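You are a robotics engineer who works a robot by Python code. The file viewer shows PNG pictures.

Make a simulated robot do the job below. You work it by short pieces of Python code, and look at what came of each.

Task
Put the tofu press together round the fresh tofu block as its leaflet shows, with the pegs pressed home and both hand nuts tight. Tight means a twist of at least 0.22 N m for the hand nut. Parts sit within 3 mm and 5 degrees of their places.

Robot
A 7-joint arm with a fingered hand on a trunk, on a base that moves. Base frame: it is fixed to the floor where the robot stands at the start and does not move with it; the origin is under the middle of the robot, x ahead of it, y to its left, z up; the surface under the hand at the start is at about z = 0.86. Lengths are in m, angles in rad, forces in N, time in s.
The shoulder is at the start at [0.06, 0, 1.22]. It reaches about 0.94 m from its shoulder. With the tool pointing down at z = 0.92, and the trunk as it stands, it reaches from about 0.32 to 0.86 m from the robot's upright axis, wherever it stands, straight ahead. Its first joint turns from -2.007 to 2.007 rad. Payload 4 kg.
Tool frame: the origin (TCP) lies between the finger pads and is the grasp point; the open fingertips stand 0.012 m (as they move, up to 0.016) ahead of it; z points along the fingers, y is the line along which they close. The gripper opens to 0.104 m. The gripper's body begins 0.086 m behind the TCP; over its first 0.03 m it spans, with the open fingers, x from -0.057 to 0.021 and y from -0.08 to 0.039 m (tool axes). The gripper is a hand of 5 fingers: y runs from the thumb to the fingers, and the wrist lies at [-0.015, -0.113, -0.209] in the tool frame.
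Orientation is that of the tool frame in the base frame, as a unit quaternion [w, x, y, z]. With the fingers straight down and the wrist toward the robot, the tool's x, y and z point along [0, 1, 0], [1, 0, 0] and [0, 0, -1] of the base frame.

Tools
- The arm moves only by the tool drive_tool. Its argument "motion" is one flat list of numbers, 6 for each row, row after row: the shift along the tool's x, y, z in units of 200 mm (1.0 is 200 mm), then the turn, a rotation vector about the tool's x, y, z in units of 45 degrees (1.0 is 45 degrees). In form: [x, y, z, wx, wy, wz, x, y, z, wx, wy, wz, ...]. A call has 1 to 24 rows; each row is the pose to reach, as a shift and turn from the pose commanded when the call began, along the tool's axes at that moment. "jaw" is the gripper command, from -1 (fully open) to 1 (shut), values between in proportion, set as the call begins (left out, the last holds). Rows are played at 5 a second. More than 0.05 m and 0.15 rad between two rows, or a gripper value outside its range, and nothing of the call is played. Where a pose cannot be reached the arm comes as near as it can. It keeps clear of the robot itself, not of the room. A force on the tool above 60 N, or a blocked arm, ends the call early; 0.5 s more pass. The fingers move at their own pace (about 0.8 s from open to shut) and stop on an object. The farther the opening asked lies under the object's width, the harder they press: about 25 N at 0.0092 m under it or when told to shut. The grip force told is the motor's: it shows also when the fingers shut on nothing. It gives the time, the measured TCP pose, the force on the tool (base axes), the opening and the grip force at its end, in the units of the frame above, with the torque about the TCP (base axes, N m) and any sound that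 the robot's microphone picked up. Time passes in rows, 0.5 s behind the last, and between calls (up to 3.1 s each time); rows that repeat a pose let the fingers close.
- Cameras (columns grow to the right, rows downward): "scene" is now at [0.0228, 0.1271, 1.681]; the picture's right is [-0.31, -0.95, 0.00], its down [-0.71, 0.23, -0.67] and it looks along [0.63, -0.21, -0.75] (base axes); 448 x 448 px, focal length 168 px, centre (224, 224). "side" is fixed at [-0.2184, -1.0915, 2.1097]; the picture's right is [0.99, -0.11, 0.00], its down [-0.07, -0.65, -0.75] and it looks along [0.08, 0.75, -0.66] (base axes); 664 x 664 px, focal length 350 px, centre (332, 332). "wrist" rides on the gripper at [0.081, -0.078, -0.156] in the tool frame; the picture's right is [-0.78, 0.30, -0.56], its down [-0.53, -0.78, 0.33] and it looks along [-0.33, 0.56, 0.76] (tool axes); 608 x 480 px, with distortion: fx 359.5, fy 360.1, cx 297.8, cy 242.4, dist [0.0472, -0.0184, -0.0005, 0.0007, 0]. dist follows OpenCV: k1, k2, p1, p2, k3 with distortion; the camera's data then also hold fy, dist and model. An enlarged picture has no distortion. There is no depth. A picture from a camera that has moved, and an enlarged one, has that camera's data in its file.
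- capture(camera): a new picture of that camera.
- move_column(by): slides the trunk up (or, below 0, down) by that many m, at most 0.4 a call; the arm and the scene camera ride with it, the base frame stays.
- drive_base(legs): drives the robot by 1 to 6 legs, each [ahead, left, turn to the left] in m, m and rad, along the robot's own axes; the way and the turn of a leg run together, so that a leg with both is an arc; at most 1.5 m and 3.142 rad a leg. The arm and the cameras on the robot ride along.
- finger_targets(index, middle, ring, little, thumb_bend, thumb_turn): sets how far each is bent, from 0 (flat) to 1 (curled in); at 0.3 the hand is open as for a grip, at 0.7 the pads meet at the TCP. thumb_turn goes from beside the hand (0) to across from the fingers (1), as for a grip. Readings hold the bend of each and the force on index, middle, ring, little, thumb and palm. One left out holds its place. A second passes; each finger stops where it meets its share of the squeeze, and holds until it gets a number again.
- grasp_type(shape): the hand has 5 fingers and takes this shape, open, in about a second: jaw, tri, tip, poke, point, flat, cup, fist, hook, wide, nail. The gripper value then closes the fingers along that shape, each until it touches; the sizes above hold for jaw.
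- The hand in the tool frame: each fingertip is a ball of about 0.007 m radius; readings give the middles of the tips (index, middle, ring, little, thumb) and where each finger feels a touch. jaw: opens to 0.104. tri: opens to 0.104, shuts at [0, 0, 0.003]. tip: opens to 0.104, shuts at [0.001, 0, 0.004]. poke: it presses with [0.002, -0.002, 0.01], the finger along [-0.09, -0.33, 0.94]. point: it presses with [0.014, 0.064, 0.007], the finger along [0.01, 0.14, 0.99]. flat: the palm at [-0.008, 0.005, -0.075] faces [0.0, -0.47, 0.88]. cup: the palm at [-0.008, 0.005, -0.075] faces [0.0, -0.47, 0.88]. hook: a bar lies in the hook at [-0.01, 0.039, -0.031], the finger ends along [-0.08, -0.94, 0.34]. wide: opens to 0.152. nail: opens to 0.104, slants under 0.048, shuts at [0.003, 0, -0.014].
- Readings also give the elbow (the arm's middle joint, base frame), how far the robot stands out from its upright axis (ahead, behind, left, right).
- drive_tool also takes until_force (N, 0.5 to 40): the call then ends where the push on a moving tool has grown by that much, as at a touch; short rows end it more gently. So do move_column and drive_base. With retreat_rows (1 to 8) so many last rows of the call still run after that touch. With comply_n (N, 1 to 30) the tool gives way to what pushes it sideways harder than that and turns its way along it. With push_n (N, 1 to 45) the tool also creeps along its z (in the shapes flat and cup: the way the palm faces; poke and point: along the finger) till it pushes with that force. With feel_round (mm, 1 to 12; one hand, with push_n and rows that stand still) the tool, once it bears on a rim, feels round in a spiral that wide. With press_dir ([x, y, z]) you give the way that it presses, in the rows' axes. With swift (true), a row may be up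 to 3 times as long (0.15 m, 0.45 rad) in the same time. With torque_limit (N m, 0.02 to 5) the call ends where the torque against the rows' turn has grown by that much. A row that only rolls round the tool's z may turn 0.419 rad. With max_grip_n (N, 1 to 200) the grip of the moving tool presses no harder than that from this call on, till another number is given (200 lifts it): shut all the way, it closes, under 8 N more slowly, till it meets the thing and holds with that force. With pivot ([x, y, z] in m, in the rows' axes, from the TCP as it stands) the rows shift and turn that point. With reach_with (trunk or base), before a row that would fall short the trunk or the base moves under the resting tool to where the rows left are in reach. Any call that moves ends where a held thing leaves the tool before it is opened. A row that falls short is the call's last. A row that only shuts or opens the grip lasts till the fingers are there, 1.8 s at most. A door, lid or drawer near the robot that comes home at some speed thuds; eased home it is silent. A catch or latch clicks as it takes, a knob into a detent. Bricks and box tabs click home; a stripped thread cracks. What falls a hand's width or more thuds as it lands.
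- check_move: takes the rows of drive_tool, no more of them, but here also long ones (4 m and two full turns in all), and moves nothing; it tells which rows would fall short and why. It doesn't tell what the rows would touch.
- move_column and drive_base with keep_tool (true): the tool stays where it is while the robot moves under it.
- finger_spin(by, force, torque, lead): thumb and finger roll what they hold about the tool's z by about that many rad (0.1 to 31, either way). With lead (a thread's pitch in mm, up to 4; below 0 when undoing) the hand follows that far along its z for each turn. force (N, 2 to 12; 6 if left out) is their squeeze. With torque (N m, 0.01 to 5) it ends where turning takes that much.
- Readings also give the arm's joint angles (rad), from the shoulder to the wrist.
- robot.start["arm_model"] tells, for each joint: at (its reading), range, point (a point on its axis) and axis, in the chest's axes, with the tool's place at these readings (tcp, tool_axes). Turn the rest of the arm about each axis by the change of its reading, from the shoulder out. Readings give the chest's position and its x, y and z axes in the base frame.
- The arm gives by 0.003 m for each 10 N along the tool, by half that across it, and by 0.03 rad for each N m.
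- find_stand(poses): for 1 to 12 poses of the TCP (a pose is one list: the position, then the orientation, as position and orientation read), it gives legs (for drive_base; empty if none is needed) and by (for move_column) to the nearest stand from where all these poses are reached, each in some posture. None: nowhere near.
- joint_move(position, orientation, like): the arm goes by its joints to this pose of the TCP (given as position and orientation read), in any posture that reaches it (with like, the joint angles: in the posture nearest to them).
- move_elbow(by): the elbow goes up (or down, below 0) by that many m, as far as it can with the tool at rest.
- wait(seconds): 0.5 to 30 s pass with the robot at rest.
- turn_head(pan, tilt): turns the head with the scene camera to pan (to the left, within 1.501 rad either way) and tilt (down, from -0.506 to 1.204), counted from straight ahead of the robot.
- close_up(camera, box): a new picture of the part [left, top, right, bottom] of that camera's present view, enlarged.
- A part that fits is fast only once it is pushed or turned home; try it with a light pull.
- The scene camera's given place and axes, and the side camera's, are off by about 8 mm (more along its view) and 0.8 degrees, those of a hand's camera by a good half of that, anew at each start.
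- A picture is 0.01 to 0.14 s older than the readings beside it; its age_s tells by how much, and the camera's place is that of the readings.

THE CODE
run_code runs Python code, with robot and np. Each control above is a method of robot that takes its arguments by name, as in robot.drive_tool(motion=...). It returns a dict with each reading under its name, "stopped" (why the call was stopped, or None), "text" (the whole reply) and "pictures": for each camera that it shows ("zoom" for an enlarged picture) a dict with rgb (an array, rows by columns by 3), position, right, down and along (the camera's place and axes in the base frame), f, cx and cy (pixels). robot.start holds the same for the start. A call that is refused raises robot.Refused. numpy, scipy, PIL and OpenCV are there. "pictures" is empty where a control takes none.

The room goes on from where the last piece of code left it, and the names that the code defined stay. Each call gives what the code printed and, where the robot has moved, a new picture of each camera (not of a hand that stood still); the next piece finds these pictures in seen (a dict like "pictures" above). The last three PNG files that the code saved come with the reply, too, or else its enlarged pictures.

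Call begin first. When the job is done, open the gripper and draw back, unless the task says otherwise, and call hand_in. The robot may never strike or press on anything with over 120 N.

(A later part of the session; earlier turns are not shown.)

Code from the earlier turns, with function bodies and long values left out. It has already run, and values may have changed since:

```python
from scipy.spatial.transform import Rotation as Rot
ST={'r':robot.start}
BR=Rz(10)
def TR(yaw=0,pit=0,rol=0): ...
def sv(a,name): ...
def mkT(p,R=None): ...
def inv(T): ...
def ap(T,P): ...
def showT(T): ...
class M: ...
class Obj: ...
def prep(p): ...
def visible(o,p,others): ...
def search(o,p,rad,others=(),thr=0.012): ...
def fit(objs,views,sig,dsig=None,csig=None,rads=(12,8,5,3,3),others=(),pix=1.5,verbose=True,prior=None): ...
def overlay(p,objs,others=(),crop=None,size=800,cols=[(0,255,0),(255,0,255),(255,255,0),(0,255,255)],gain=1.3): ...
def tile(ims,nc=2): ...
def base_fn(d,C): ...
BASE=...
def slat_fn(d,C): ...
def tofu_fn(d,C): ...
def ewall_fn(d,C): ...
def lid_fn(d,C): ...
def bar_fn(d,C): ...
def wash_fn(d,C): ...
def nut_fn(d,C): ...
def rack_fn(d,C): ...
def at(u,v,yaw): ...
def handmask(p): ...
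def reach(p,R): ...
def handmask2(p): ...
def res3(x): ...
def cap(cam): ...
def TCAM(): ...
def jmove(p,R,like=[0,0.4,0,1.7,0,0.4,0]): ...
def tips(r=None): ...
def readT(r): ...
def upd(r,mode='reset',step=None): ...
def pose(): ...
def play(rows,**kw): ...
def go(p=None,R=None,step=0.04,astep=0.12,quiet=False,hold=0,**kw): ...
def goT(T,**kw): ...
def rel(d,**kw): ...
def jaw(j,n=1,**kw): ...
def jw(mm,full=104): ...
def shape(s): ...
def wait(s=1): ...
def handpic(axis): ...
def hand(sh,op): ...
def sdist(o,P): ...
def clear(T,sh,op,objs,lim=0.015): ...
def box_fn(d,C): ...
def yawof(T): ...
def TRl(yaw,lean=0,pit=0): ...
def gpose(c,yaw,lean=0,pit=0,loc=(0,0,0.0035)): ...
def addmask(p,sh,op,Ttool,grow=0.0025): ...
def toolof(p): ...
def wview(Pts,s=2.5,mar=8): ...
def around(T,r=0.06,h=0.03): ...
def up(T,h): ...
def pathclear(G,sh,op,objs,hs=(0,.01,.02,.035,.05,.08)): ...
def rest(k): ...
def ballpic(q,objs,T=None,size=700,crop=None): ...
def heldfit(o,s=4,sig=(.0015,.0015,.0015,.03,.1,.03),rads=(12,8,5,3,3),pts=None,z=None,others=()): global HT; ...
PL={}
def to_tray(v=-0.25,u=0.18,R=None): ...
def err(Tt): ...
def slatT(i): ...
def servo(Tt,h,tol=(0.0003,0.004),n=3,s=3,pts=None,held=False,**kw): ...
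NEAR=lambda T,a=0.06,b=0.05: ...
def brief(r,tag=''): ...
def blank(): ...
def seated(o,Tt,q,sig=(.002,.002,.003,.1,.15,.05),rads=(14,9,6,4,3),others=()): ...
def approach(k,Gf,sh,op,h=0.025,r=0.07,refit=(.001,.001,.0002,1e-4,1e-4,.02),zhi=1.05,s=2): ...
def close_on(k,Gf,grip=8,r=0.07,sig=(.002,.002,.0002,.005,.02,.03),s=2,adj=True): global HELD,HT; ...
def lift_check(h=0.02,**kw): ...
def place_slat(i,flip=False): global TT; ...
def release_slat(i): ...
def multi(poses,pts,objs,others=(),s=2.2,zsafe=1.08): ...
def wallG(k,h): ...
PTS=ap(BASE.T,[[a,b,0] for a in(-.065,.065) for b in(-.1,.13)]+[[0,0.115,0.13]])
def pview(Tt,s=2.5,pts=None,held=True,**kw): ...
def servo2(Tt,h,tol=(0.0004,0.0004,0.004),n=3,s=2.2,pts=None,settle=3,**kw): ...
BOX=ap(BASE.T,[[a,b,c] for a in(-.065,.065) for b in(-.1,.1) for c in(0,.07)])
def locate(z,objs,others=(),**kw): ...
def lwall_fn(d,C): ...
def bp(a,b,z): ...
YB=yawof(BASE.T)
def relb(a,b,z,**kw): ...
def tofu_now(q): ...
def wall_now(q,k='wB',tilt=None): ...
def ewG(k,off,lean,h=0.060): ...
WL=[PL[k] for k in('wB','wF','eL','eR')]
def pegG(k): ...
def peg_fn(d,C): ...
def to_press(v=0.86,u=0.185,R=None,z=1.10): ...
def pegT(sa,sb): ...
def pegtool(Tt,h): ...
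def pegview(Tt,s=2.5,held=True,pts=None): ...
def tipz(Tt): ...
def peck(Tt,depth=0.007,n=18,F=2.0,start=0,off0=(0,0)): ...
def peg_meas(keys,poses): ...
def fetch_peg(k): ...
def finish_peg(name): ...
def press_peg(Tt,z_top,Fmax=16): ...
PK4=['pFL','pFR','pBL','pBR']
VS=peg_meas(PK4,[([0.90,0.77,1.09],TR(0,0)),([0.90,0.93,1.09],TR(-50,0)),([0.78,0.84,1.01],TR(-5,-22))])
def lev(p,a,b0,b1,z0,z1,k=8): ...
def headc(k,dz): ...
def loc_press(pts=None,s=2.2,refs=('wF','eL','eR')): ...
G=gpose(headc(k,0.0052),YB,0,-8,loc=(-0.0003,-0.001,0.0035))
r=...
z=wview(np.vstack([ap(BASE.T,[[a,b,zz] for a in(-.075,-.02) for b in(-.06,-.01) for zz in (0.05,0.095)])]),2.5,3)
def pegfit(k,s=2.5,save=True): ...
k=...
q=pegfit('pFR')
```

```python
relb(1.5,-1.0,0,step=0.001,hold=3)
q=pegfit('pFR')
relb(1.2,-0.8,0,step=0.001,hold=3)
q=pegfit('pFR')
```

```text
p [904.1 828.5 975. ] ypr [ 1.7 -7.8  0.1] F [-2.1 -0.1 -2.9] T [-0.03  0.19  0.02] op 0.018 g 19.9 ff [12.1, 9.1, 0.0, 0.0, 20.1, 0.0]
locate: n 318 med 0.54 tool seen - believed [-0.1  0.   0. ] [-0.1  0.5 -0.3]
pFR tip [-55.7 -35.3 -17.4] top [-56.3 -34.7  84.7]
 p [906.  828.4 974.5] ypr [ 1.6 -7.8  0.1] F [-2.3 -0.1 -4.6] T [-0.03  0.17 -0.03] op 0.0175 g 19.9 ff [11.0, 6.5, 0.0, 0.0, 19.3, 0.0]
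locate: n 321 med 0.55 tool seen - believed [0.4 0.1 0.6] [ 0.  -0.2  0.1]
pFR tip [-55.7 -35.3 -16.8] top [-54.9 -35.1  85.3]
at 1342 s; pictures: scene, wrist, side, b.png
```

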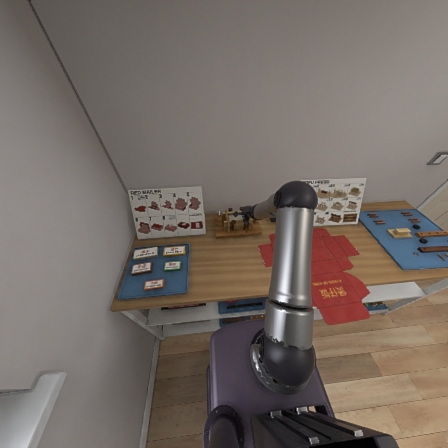

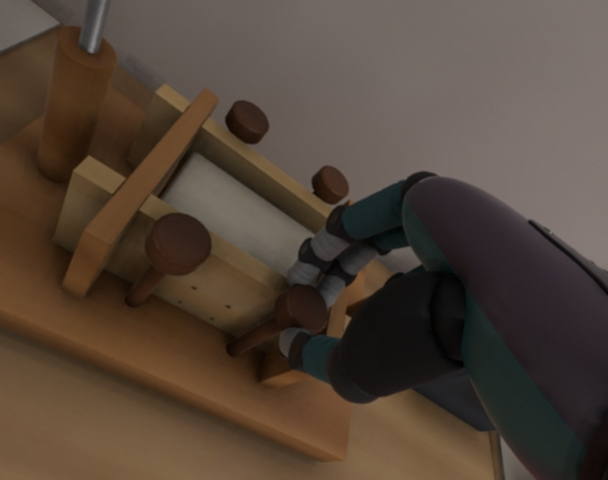

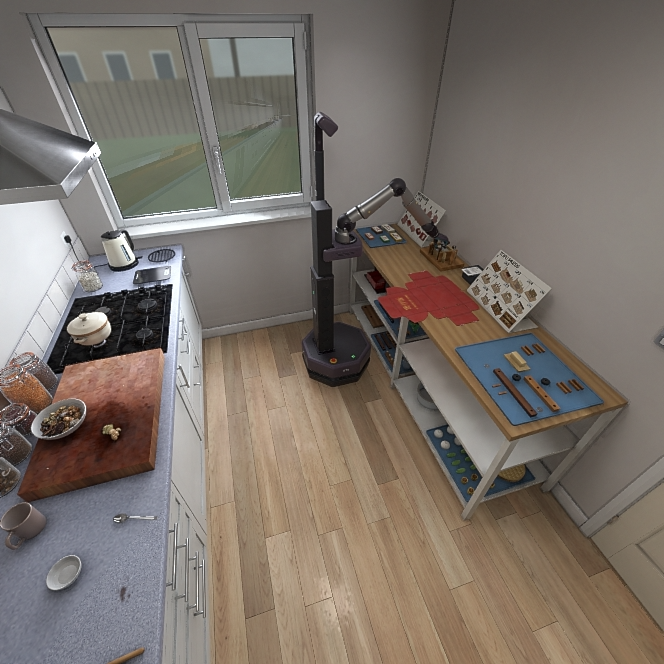

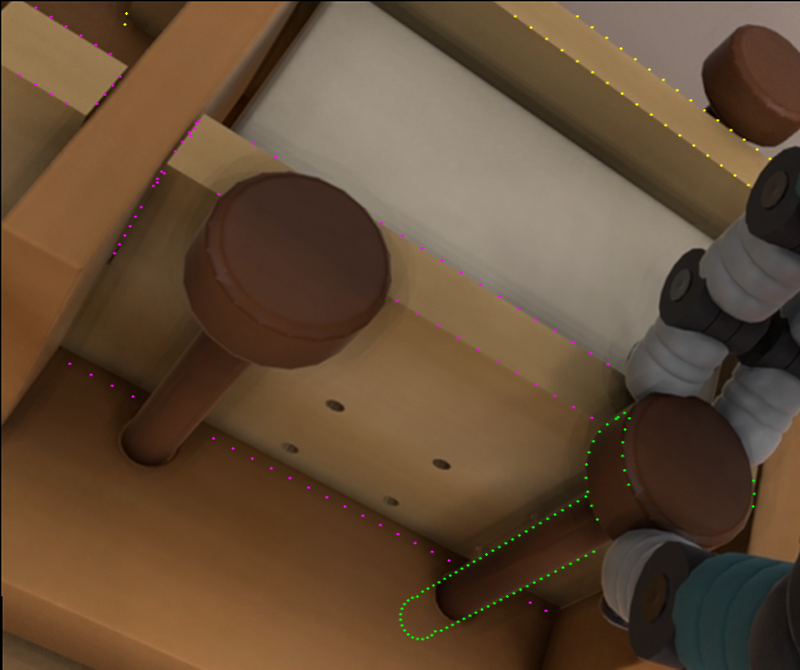

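```python
relb(0,-0.3,-2.0,step=0.001,hold=3)
q=pegfit('pFR')
print(ST['r']['touch'])
```

```text
p [906.2 827.4 974.5] ypr [ 1.6 -7.8  0.2] F [-0.8  0.7  0.7] T [-0.03  0.14 -0.02] op 0.0175 g 19.7 ff [11.6, 6.9, 0.0, 0.0, 19.4, 0.0]
locate: n 324 med 0.58 tool seen - believed [-0.5 -0.5  1.5] [-0.2 -0.9 -0. ]
pFR tip [-55.7 -35.3 -16.5] top [-55.3 -35.9  85.6]
[[0.0075, 0.013, 0.0032], [-0.006, 0.0118, 0.0036], None, None, [0.0014, -0.0131, 0.0029]]
at 1343 s; pictures: scene, wrist, side, b.png
```

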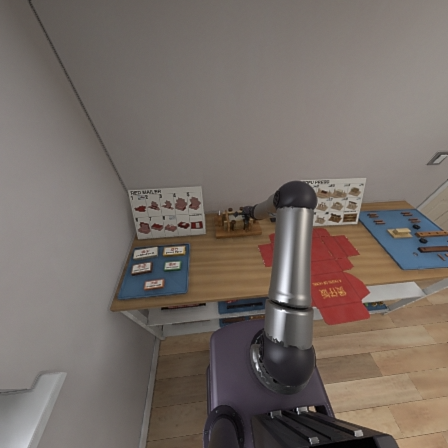

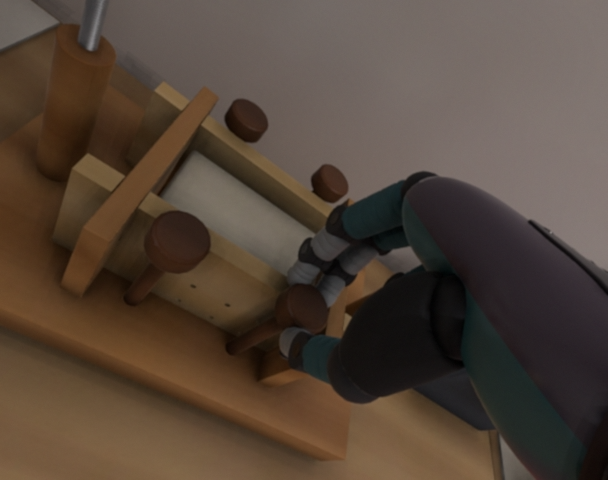

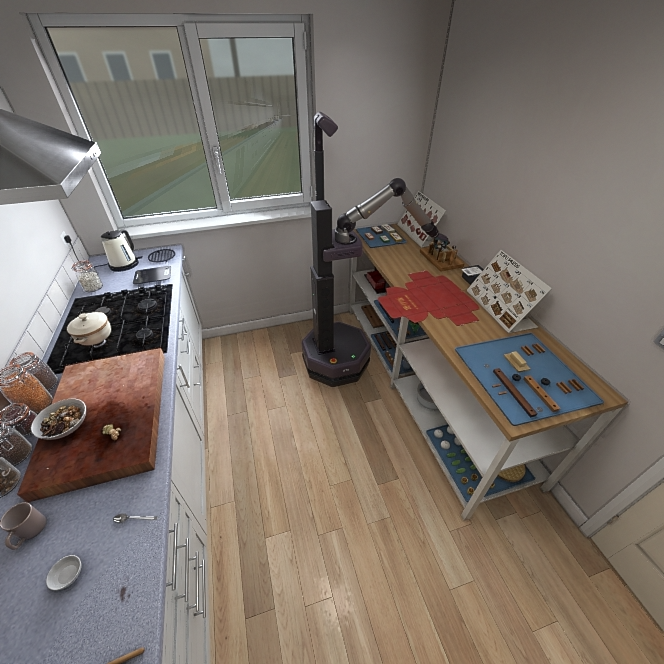

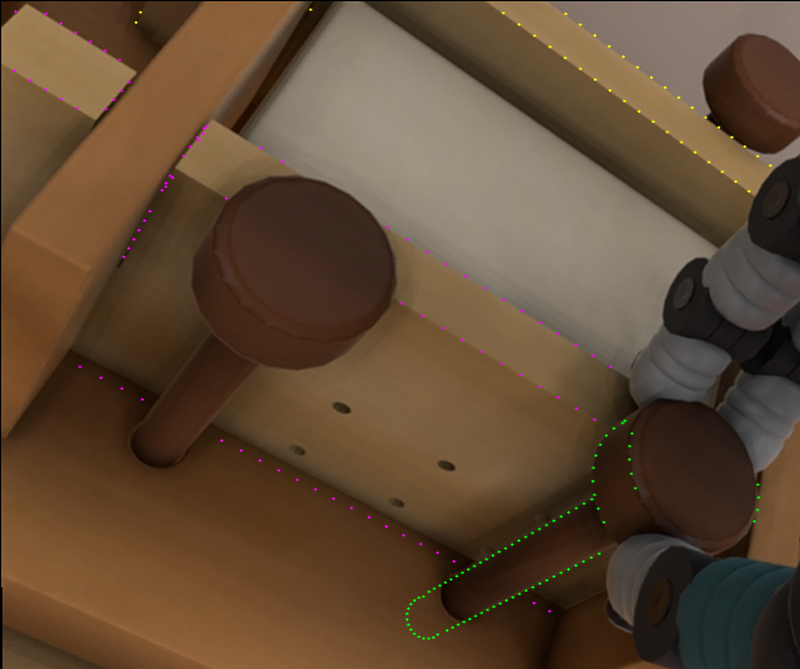

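```python
relb(0,0,0.7,step=0.001,hold=1)
r_=jaw(jw(26),n=3); brief(r_); print(r_['touch'])
rel([0,0,0.03],step=0.004,until_force=3)
PPOS=[([0.90,0.77,1.09],TR(0,0)),([0.90,0.93,1.09],TR(-50,0)),([0.78,0.84,1.01],TR(-5,-22))]
VS=peg_meas(PK4,PPOS)
sv(tile([overlay(v,[PL[k] for k in PK4],others=list(PL.values()),size=600) for v in VS],3),'a.png')
```

```text
p [905.8 827.9 974.6] ypr [ 1.6 -7.8  0.2] F [-0.6  0.1  1.6] T [ 0.    0.13 -0.03] op 0.0175 g 20.6 ff [12.7, 8.2, 0.0, 0.1, 19.0, 0.0]
 p [906.4 827.7 974.7] ypr [ 1.6 -8.1  0.1] F [-0.4  0.4  0.4] T [-0.03 -0.04 -0.02] op 0.0249 g 0.0 ff [0.0, 0.1, 0.0, 0.0, 0.1, 0.1]
Traceback (most recent call last):
  File "code96", line 2, in <module>
    r_=jaw(jw(26),n=3); brief(r_); print(r_['touch'])
                                         ~~^^^^^^^^^
KeyError: 'touch'
at 1345 s; pictures: scene, wrist, side
```

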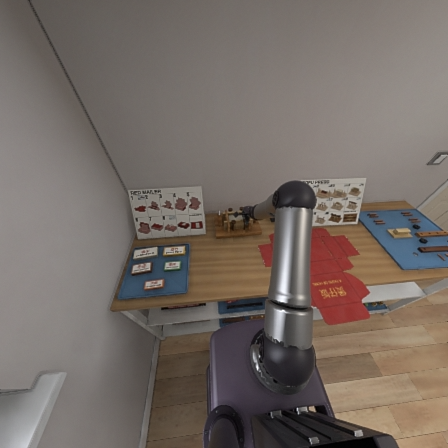

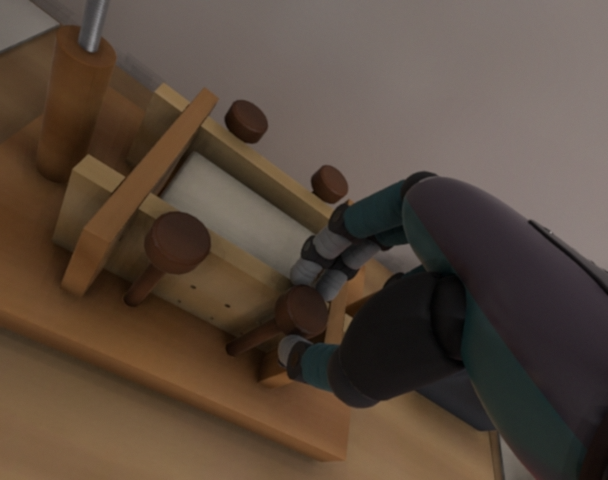

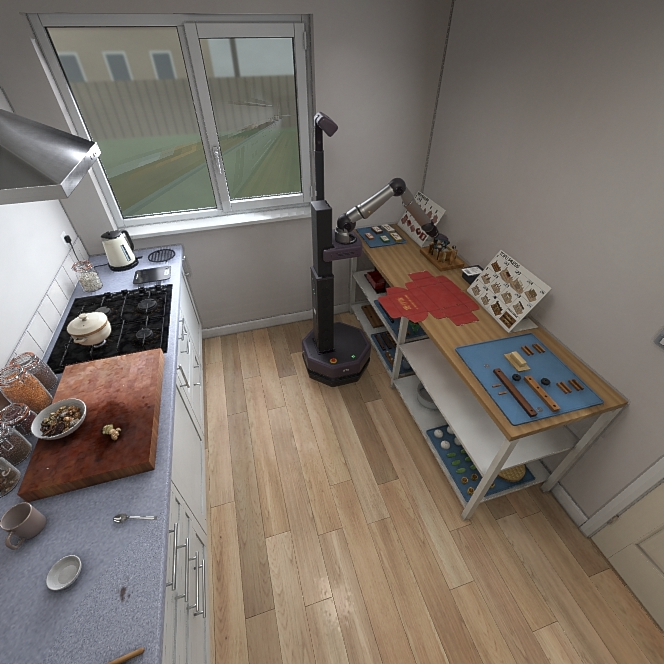

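```python
rel([0,0,0.03],step=0.004,until_force=3)
PPOS=[([0.90,0.77,1.09],TR(0,0)),([0.90,0.93,1.09],TR(-50,0)),([0.78,0.84,1.01],TR(-5,-22))]
VS=peg_meas(PK4,PPOS)
sv(tile([overlay(v,[PL[k] for k in PK4],others=list(PL.values()),size=600) for v in VS],3),'a.png')
```

```text
p [ 905.4  827.9 1006. ] ypr [ 1.6 -8.1  0.1] F [ 0.7 -0.2 -0.8] T [-0.03 -0.02 -0.02] op 0.0256 g 0.0 ff [0.0, 0.1, 0.0, 0.0, 0.0, 0.0]
locate: n 563 med 0.35 tool seen - believed [ 0.4 -0.5 -0.2] [-0.8 -0.9  1.2]
locate: n 559 med 0.41 tool seen - believed [-1.4  0.6 -0.4] [-0.4  0.8  1.5]
locate: n 569 med 0.42 tool seen - believed [ 1.2 -0.   0.1] [-0.5 -1.5  0. ]
pFL tip [-55.   35.8 -18.9] top [-55.9  36.1  83.1]
pFR tip [-55.7 -35.5 -17.3] top [-55.5 -36.4  84.7]
pBL tip [ 55.1  36.1 -20.8] top [57.2 37.4 81.2]
pBR tip [ 55.5 -36.2 -20.5] top [ 58.2 -36.6  81.5]
at 1355 s; pictures: scene, wrist, side, a.png
```

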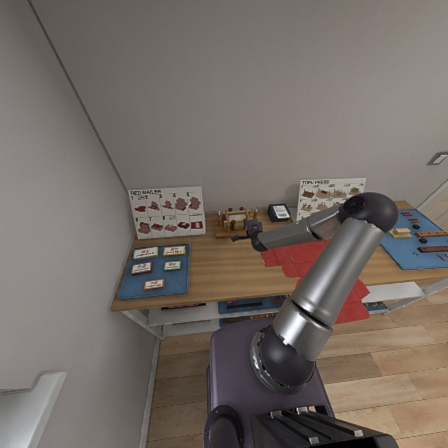

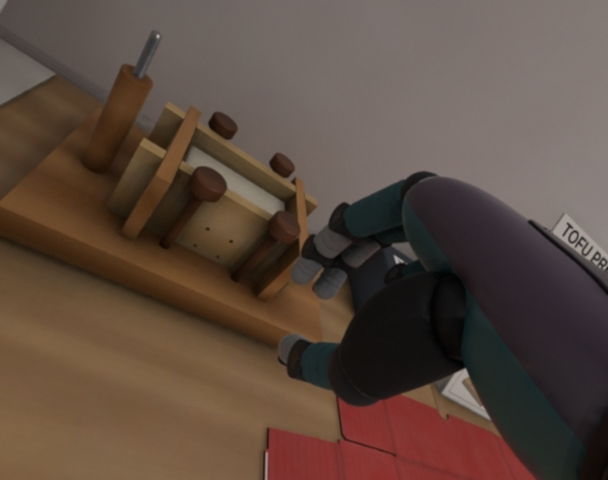

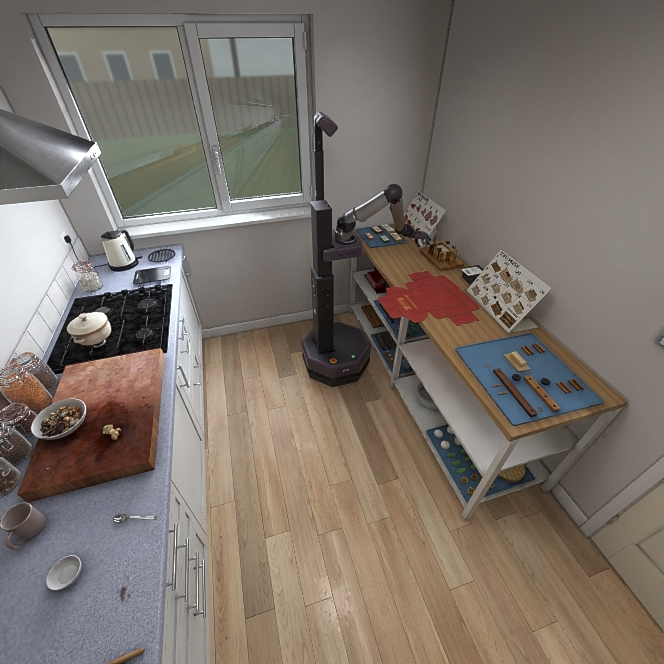

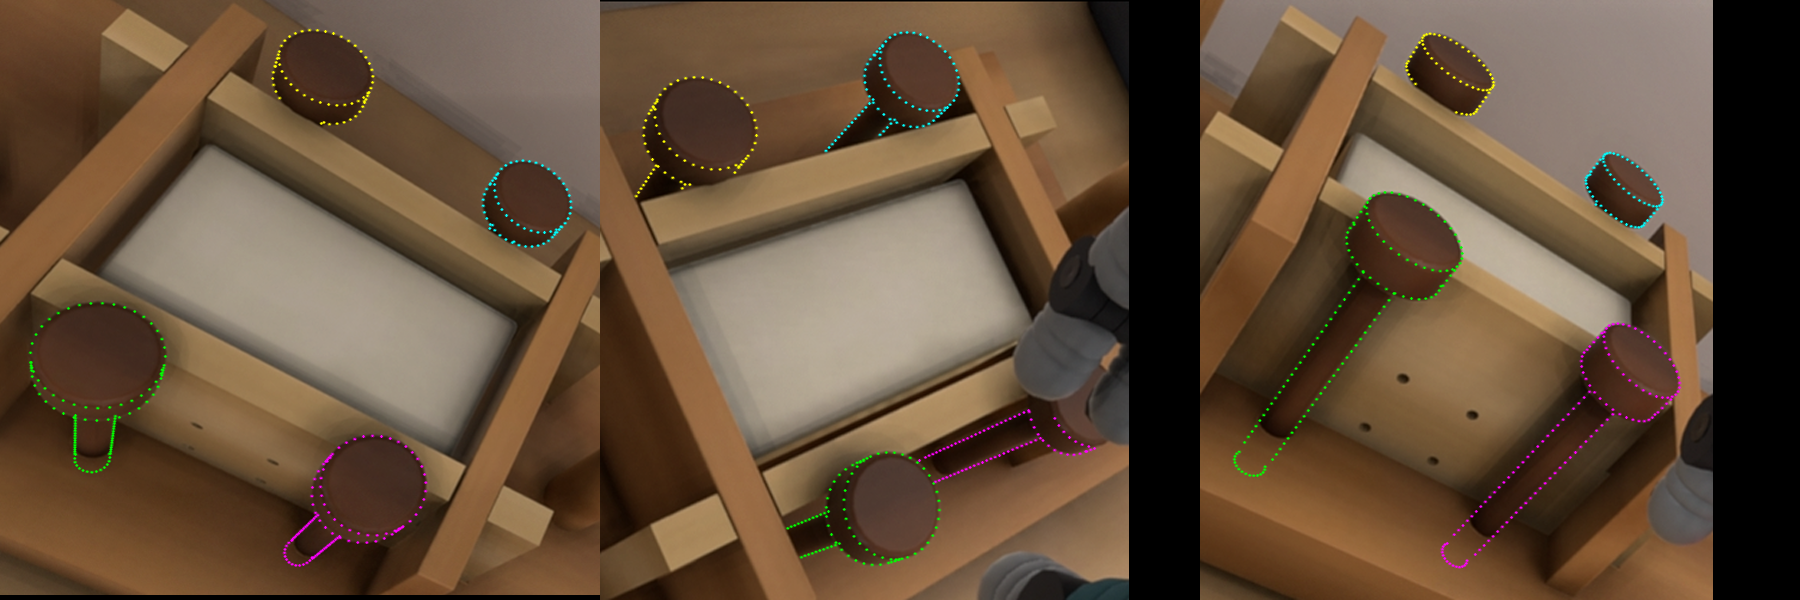

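```python
def soft_press(k,off=0.007,Fmax=10,stop_on_snap=True,R=None):
    sa=1 if k[1]=='B' else -1
    R=TR(0,0) if R is None else R; tipo=R@np.array([0.004,0.003,0.011])
    if ST['r']['shape']!='poke': shape('poke')
    P0=headc(k,0)-sa*off*BASE.T[:3,0]-tipo
    if pose()[0][2]<P0[2]+0.028: go([*pose()[0][:2],P0[2]+0.03],quiet=True)
    go(P0+[0,0,0.03],R,step=0.02,quiet=True,until_force=3); go(P0+[0,0,0.004],R,step=0.006,quiet=True,until_force=3,hold=1)
    return P0
def creep(n=12,Fmax=10,dz=0.001):
    for i in range(n):
        r_=rel([0,0,-dz],step=0.001,hold=2,quiet=True); F=BR.T@np.array(r_.get('mean force',r_['ft_force']))
        snd=[l for l in r_['text'].split('\n') if 'snap' in l or 'sound' in l or 'click' in l]
        print('  z %.1f'%((readT(r_)[2,3]-BASE.T[2,3])*1000),F.round(1),r_.get('touch',[None])[0],snd)
        if F[2]>Fmax or snd: return r_
shape('poke')
go([0.80,0.84,1.06],quiet=True)
P0=soft_press('pFR')
q=pegfit('pFR'); sv(q['rgb'],'a.png'); print(ST['r']['fingertips'])
print((ap(inv(BASE.T),ap(ST['E'],np.array(ST['r']['fingertips'])))*1000).round(1))
```

```text
Traceback (most recent call last):
  File "code93", line 3, in pegfit
    z=wview(np.vstack([ap(BASE.T,[[sa*a,b,zz] for a in(.08,.02) for b in(sb*.06,-sb*.05) for zz in (0.0,0.095)])]),s,3)
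  File "code29", line 13, in wview
    z=setcam(z,T@TCAM()); addmask(z,ST['r']['shape'],ST['r']['opening']*1000,T); return z
                          ~~~~~~~^^^^^^^^^^^^^^^^^^^^^^^^^^^^^^^^^^^^^^^^^^^^^^
  File "code29", line 3, in addmask
    S,tp=hand(sh,op); P=ap(Ttool,S[:-6,:3]); C=np.array(p['position']); z=(P-C)@p['along']; uv=proj(p,P)
         ~~~~^^^^^^^
  File "code28", line 7, in hand
    xs={'tip':[0],'nail':[2],'tri':[8,-9],'jaw':[6,-11,-27,-43],'wide':[6,-11,-27,-43]}[sh]; xm=[12,-8,-26,-43]
       ~~~~~~~~~~~~~~~~~~~~~~~~~~~~~~~~~~~~~~~~~~~~~~~~~~~~~~~~~~~~~~~~~~~~~~~~~~~~~~~~^^^^
KeyError: 'poke'
at 1365 s; pictures: scene, wrist, side, 1886_zoom.png, 1887_zoom.png, 1888_zoom.png
```

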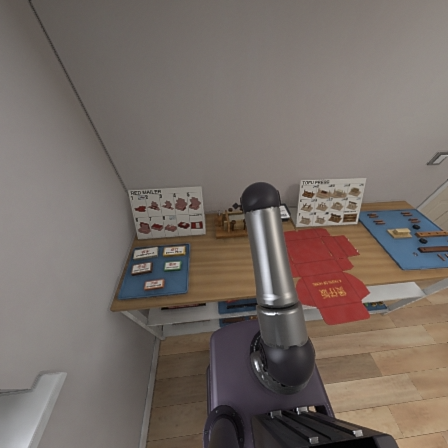

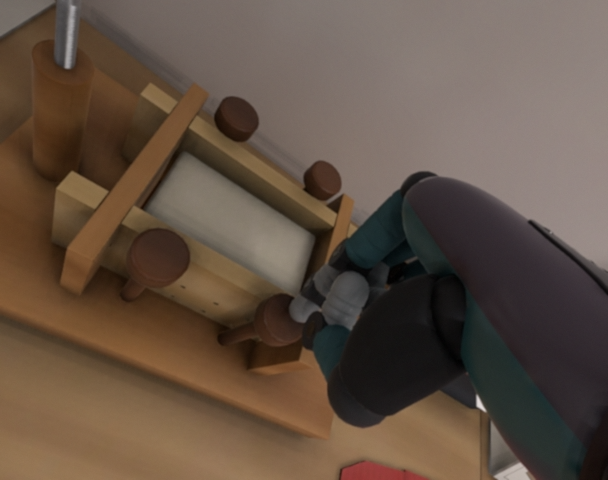

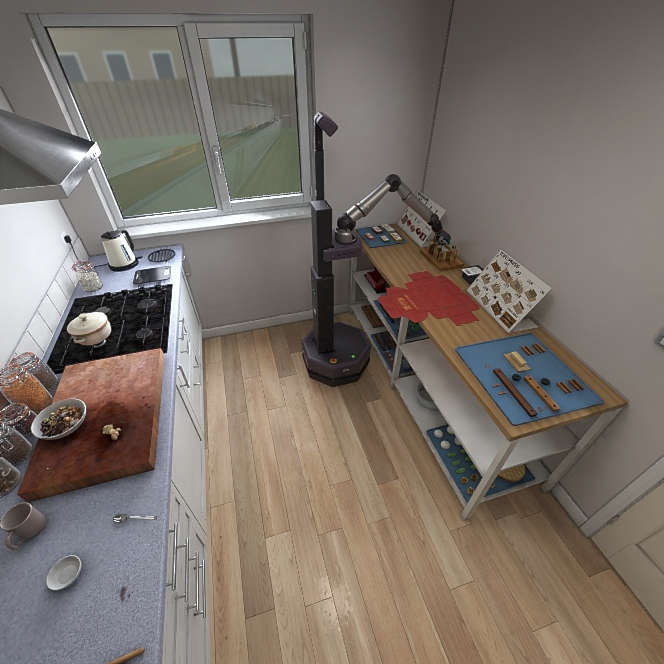

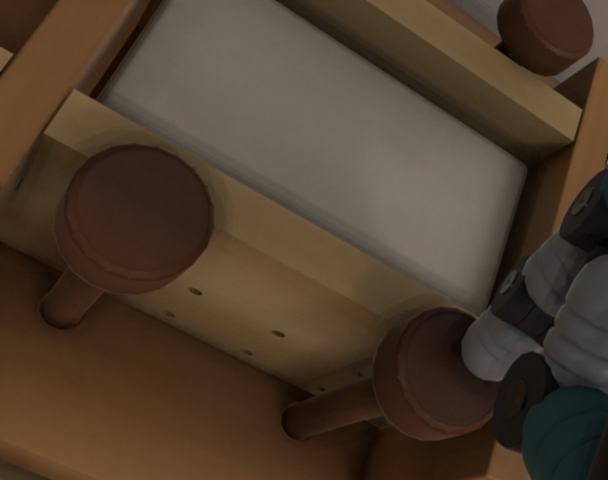

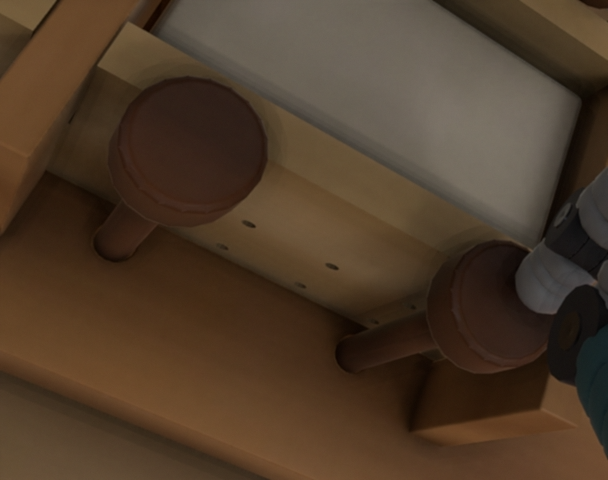

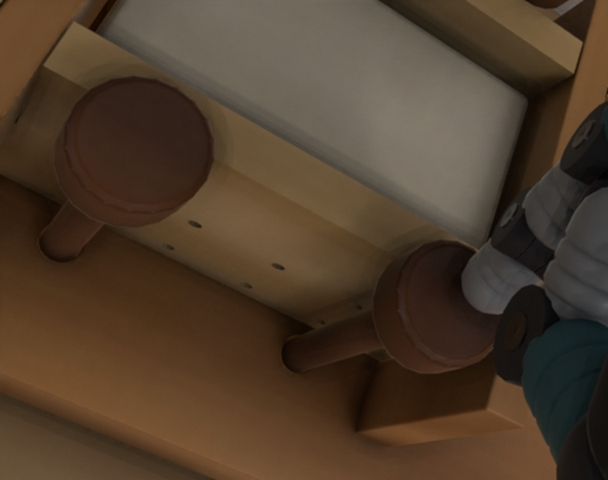

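```python
_hand0=hand
def hand(sh,op):
    return _hand0('jaw',4) if sh in('poke','point','fist') else _hand0(sh,op)
print((ap(inv(BASE.T),ap(ST['E'],np.array(ST['r']['fingertips'])))*1000).round(1))
r_=creep(10,5)
q=pegfit('pFR')
```

```text
[[-51.7 -38.6  98.1]
 [-56.3 -49.8 148. ]
 [-60.  -65.4 155.9]
 [-60.8 -77.  163.2]
 [-54.4 -34.1 140.6]]
  z 99.1 [-0.3 -0.  -0.3] None []
  z 98.0 [-0.4  0.1 -0.1] None []
  z 99.0 [-0.2 -0.2 -0. ] [0.0055, 0.0037, 0.0112] []
  z 98.8 [-0.1  0.3  1.4] [0.0049, 0.0031, 0.0112] []
  z 97.9 [0.8 0.4 3.4] [0.0055, 0.0026, 0.0116] []
  z 97.0 [1.2 0.  3.6] [0.0045, 0.0011, 0.0096] []
  z 96.8 [-0.   0.3  5.1] [0.0052, 0.0048, 0.0102] []
locate: n 290 med 0.51 tool seen - believed [1.3 0.4 1.5] [ 0.4 -0.6 -0.3]
pFR tip [-55.6 -35.5 -16.6] top [-53.2 -36.4  85.4]
at 1373 s; pictures: scene, wrist, side, b.png
```

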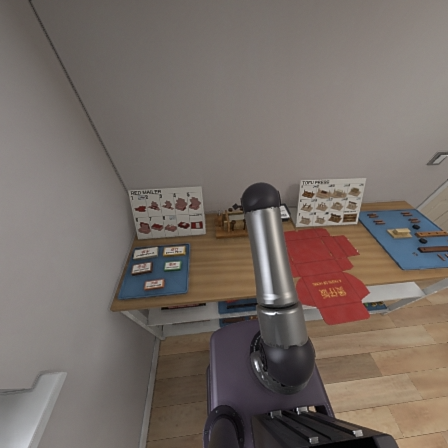

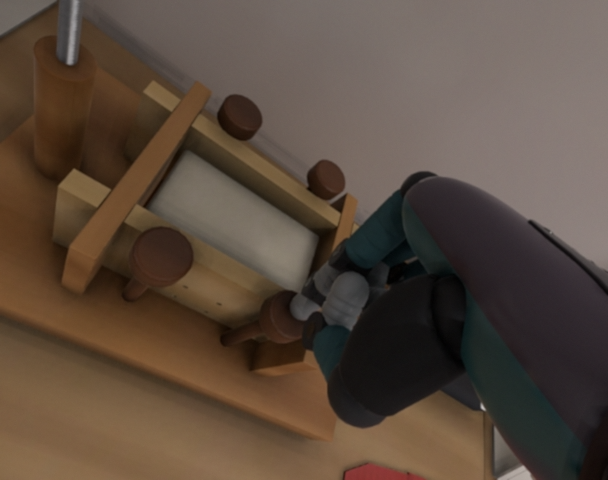

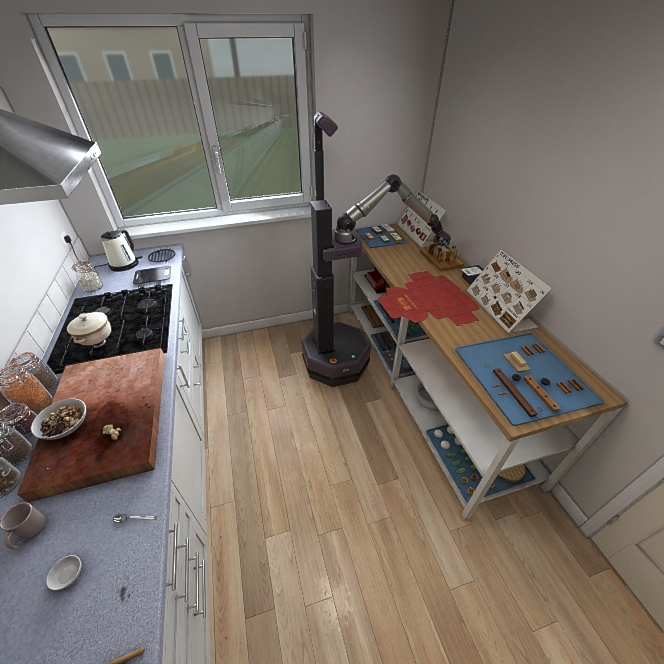

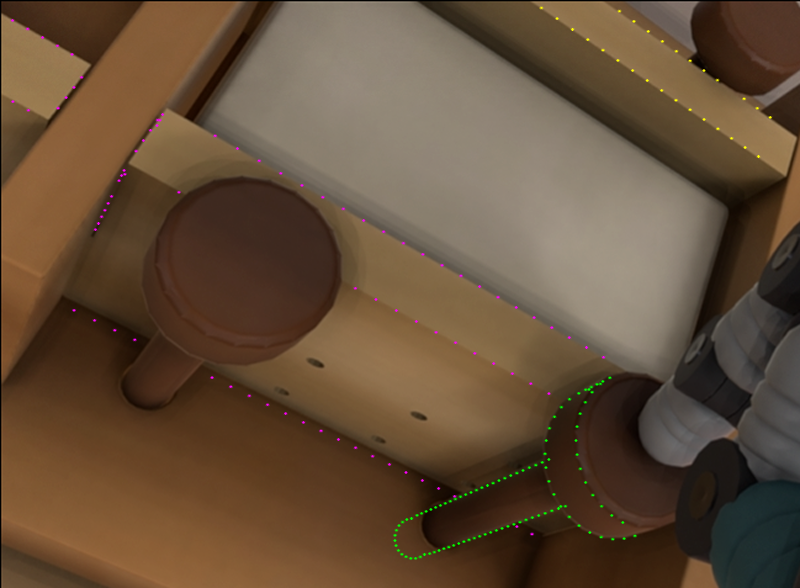

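```python
relb(-1,0,0,step=0.001,quiet=True)
r_=creep(8,9)
q=pegfit('pFR')
```

```text
z 95.3 [1.4 0.4 5.2] [0.0067, -0.0018, 0.0099] []
  z 92.2 [0.7 0.5 2.1] [0.0075, -0.0062, 0.0074] []
  z 91.4 [-0.2  0.4  4.6] [0.0072, -0.0062, 0.008] []
  z 91.4 [-0.5 -0.2  6.2] [0.0072, -0.0061, 0.0084] []
  z 91.1 [ 0.4 -0.3  6.4] [0.0069, -0.008, 0.0083] []
  z 91.1 [0.3 0.4 7.8] [0.0065, -0.0074, 0.0071] []
  z 91.7 [0.4 0.7 7.9] [0.0072, -0.0088, 0.0067] []
  z 91.3 [-0.1 -0.   8.3] [0.0072, -0.009, 0.0065] []
locate: n 286 med 0.55 tool seen - believed [ 0.9 -0.2  1.4] [0.3 0.3 0. ]
pFR tip [-55.6 -35.5 -16.7] top [-53.9 -37.1  85.4]
at 1383 s; pictures: scene, wrist, side, b.png
```

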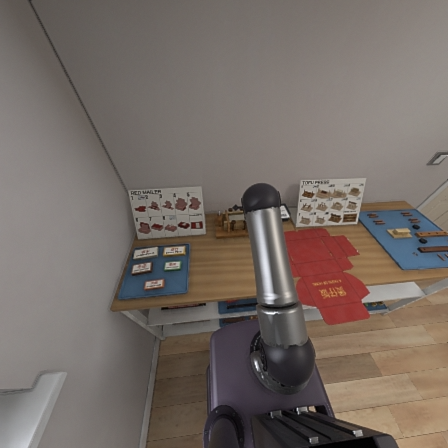

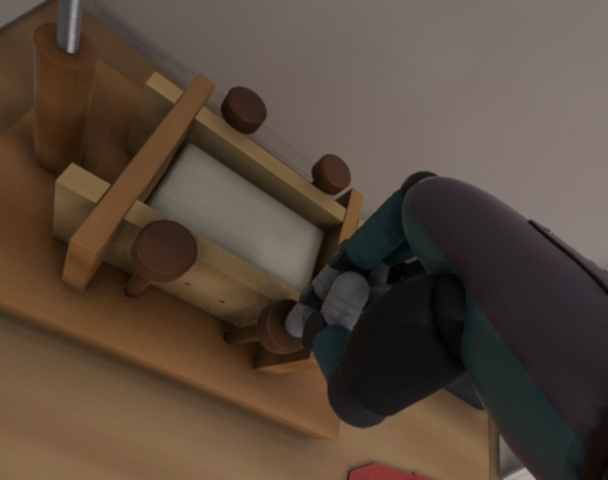

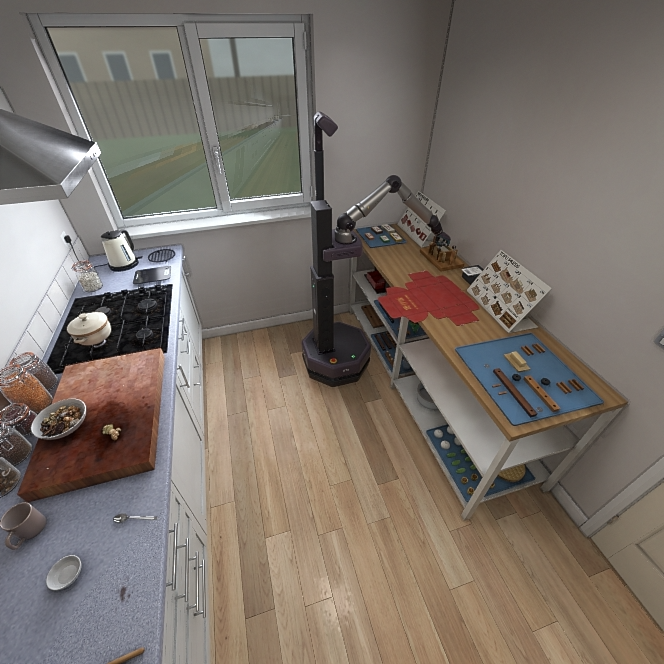

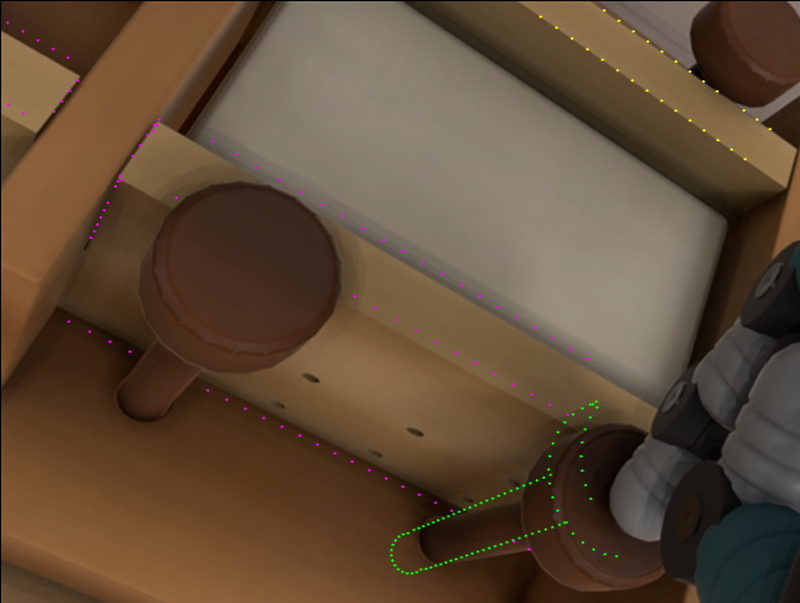

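```python
rel([0,0,0.012],step=0.002)
rel([0,0,0.03],step=0.01,quiet=True)
shape('tri')
PL['pFR'].T=pegT(-1,-1)@mkT([0,0,-0.0205])@mkT([0,0,0],Rot.from_euler('y',-2.5,degrees=True).as_matrix())
VS=peg_meas(PK4,PPOS)
def wall_meas(VS):
    for k in ['wF','wB']:
        fit(PL[k],VS,(.0005,.0005,.0003,.002,.03,.003),rads=(8,6,4,3),others=[BASE]+list(PL.values()),verbose=False); print(k,showT(inv(BASE.T)@PL[k].T))
wall_meas(VS)
sv(tile([overlay(v,[PL[k] for k in PK4],others=list(PL.values()),size=600) for v in VS],3),'a.png')
sv(tile([overlay(v,WL,others=list(PL.values()),size=600) for v in VS],3),'b.png')
```

```text
(off the aim by [ 0.2 -3.1  4.9  2.4 -0.9 -1.2] )
 p [906.3 825.  987.9] ypr [0.2 0.1 0.2] F [-0.5  0.4 -0.2] T [-0.02  0.   -0.03] op 0.0 g 0.1 ff [0.0, 0.0, 0.1, 0.0, 0.1, 0.1]
locate: n 552 med 0.36 tool seen - believed [1.2 0.1 0.7] [-0.5 -1.6 -1.6]
NOT in reach [0.9, 0.93, 1.09] would fall short: row 2, 3 (row 2: joint 7 at its end (1 is at the shoulder); short by 0.012 m and 0.07 rad; another posture of the arm reaches the last pose; with reach_with the robot looks for a place from which the rows are in reach)
fingertips at the last pose, as now bent (base frame): [[0.768, 1.044, 1.085], [0.761, 1.027, 1.085], [0.701, 1.058, 1.144], [0.693, 1.05, 1.151], [0.677, 1.112, 1
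locate: n 605 med 0.37 tool seen - believed [-1.   1.2 -0.8] [ 0.6  0.  -0.4]
pFL tip [-55.1  35.8 -19.1] top [-56.  36.  83.]
pFR tip [-54.7 -36.  -20.1] top [-58.7 -36.5  81.9]
pBL tip [ 55.1  36.1 -20.7] top [57.2 37.4 81.3]
pBR tip [ 55.5 -36.2 -20.6] top [ 58.2 -36.6  81.5]
wF p [-39.4   0.4  -5.8] ypr [0.16 0.03 0.23]
wB p [39.7 -0.  -5.4] ypr [ 0.08 -1.46  0.04]
at 1393 s; pictures: scene, wrist, side, a.png, b.png
```

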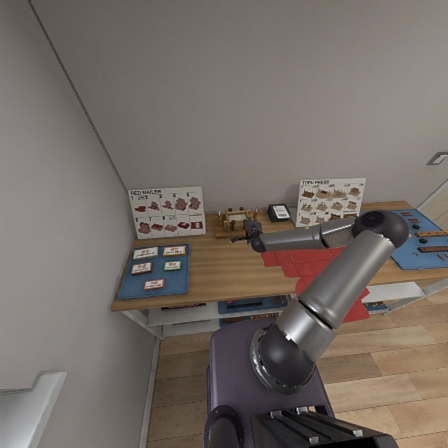

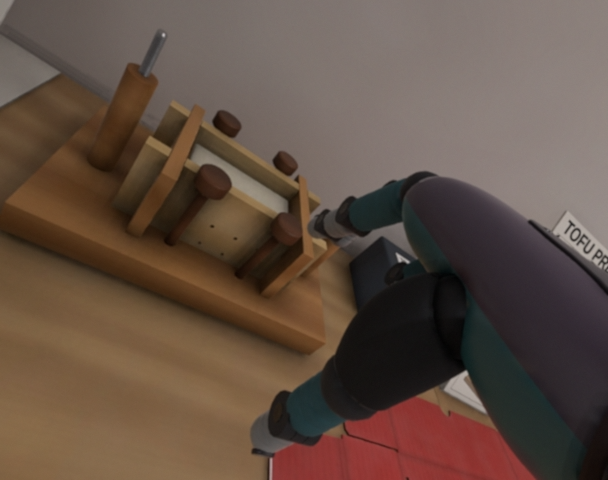

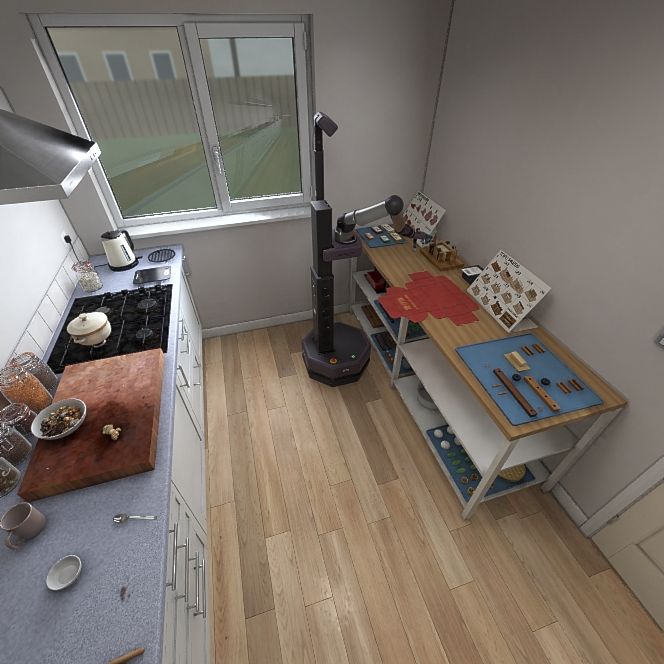

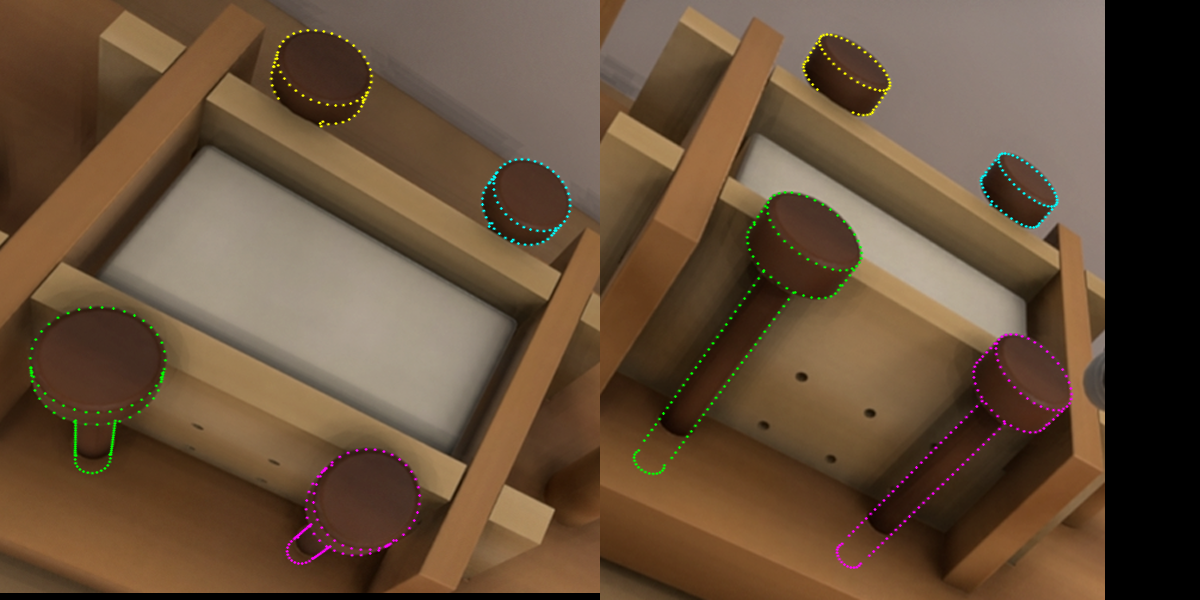

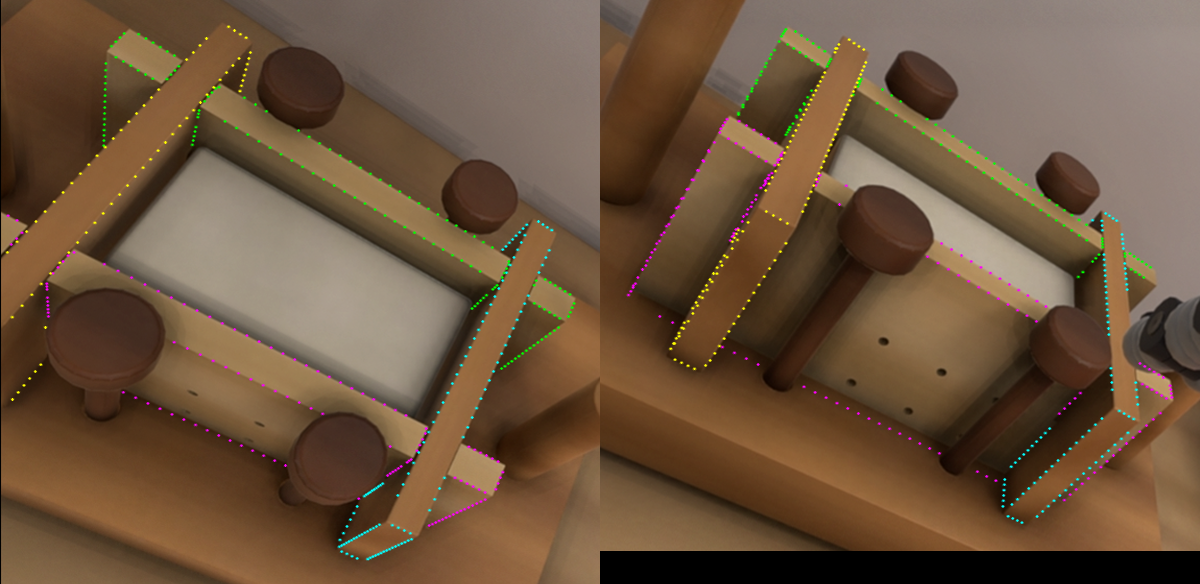

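```python
print(ST['r']['joint angles'],ST['r']['elbow'])
go([0.80,0.84,1.08],TR(0,-8),quiet=True)
r_=upd(robot.move_elbow(by=0.15)); print(r_['joint angles'],r_['elbow'])
def pegG(k,zt,pit):
    c=headc(k,0.005); c[2]=BASE.T[2,3]+zt-0.0035
    return gpose(c,1.8,0,pit,loc=(0,-0.001,0.0035))
G=pegG('pFR',0.0835,-8); print(showT(G)); print(clear(G,'tri',30,{k:o for k,o in PL.items() if k!='pFR'}))
goT(up(G,0.04),quiet=True,jaw=jw(30),until_force=3); goT(up(G,0.015),step=0.005,until_force=3,hold=1)
q=pegfit('pFR')
```

```text
[0.92, 1.045, 0.977, 2.087, -2.775, 0.803, 2.1] [0.3143, 0.704, 1.3937]
[0.407, 0.525, 0.333, 1.869, -1.677, 0.035, 1.478] [0.2639, 0.8688, 1.5228]
p [902.  827.9 974.2] ypr [ 91.8   0.  172. ]
{'wF': (np.float64(4.7), [8, 22, 4]), 'eR': (np.float64(11.2), [-9, 22, 4])}
 p [901.9 828.4 990.3] ypr [ 2.1 -8.2 -0.1] F [ 0.2  1.  -0.3] T [-0.    0.03 -0.01] op 0.0301 g 0.1 ff [0.0, 0.0, 0.1, 0.0, 0.0, 0.1]
locate: n 328 med 0.53 tool seen - believed [ 0.4 -0.7  0.4] [-1.3 -1.4  2.8]
pFR tip [-54.7 -35.9 -19.9] top [-58.9 -36.4  82. ]
at 1405 s; pictures: scene, wrist, side, b.png
```

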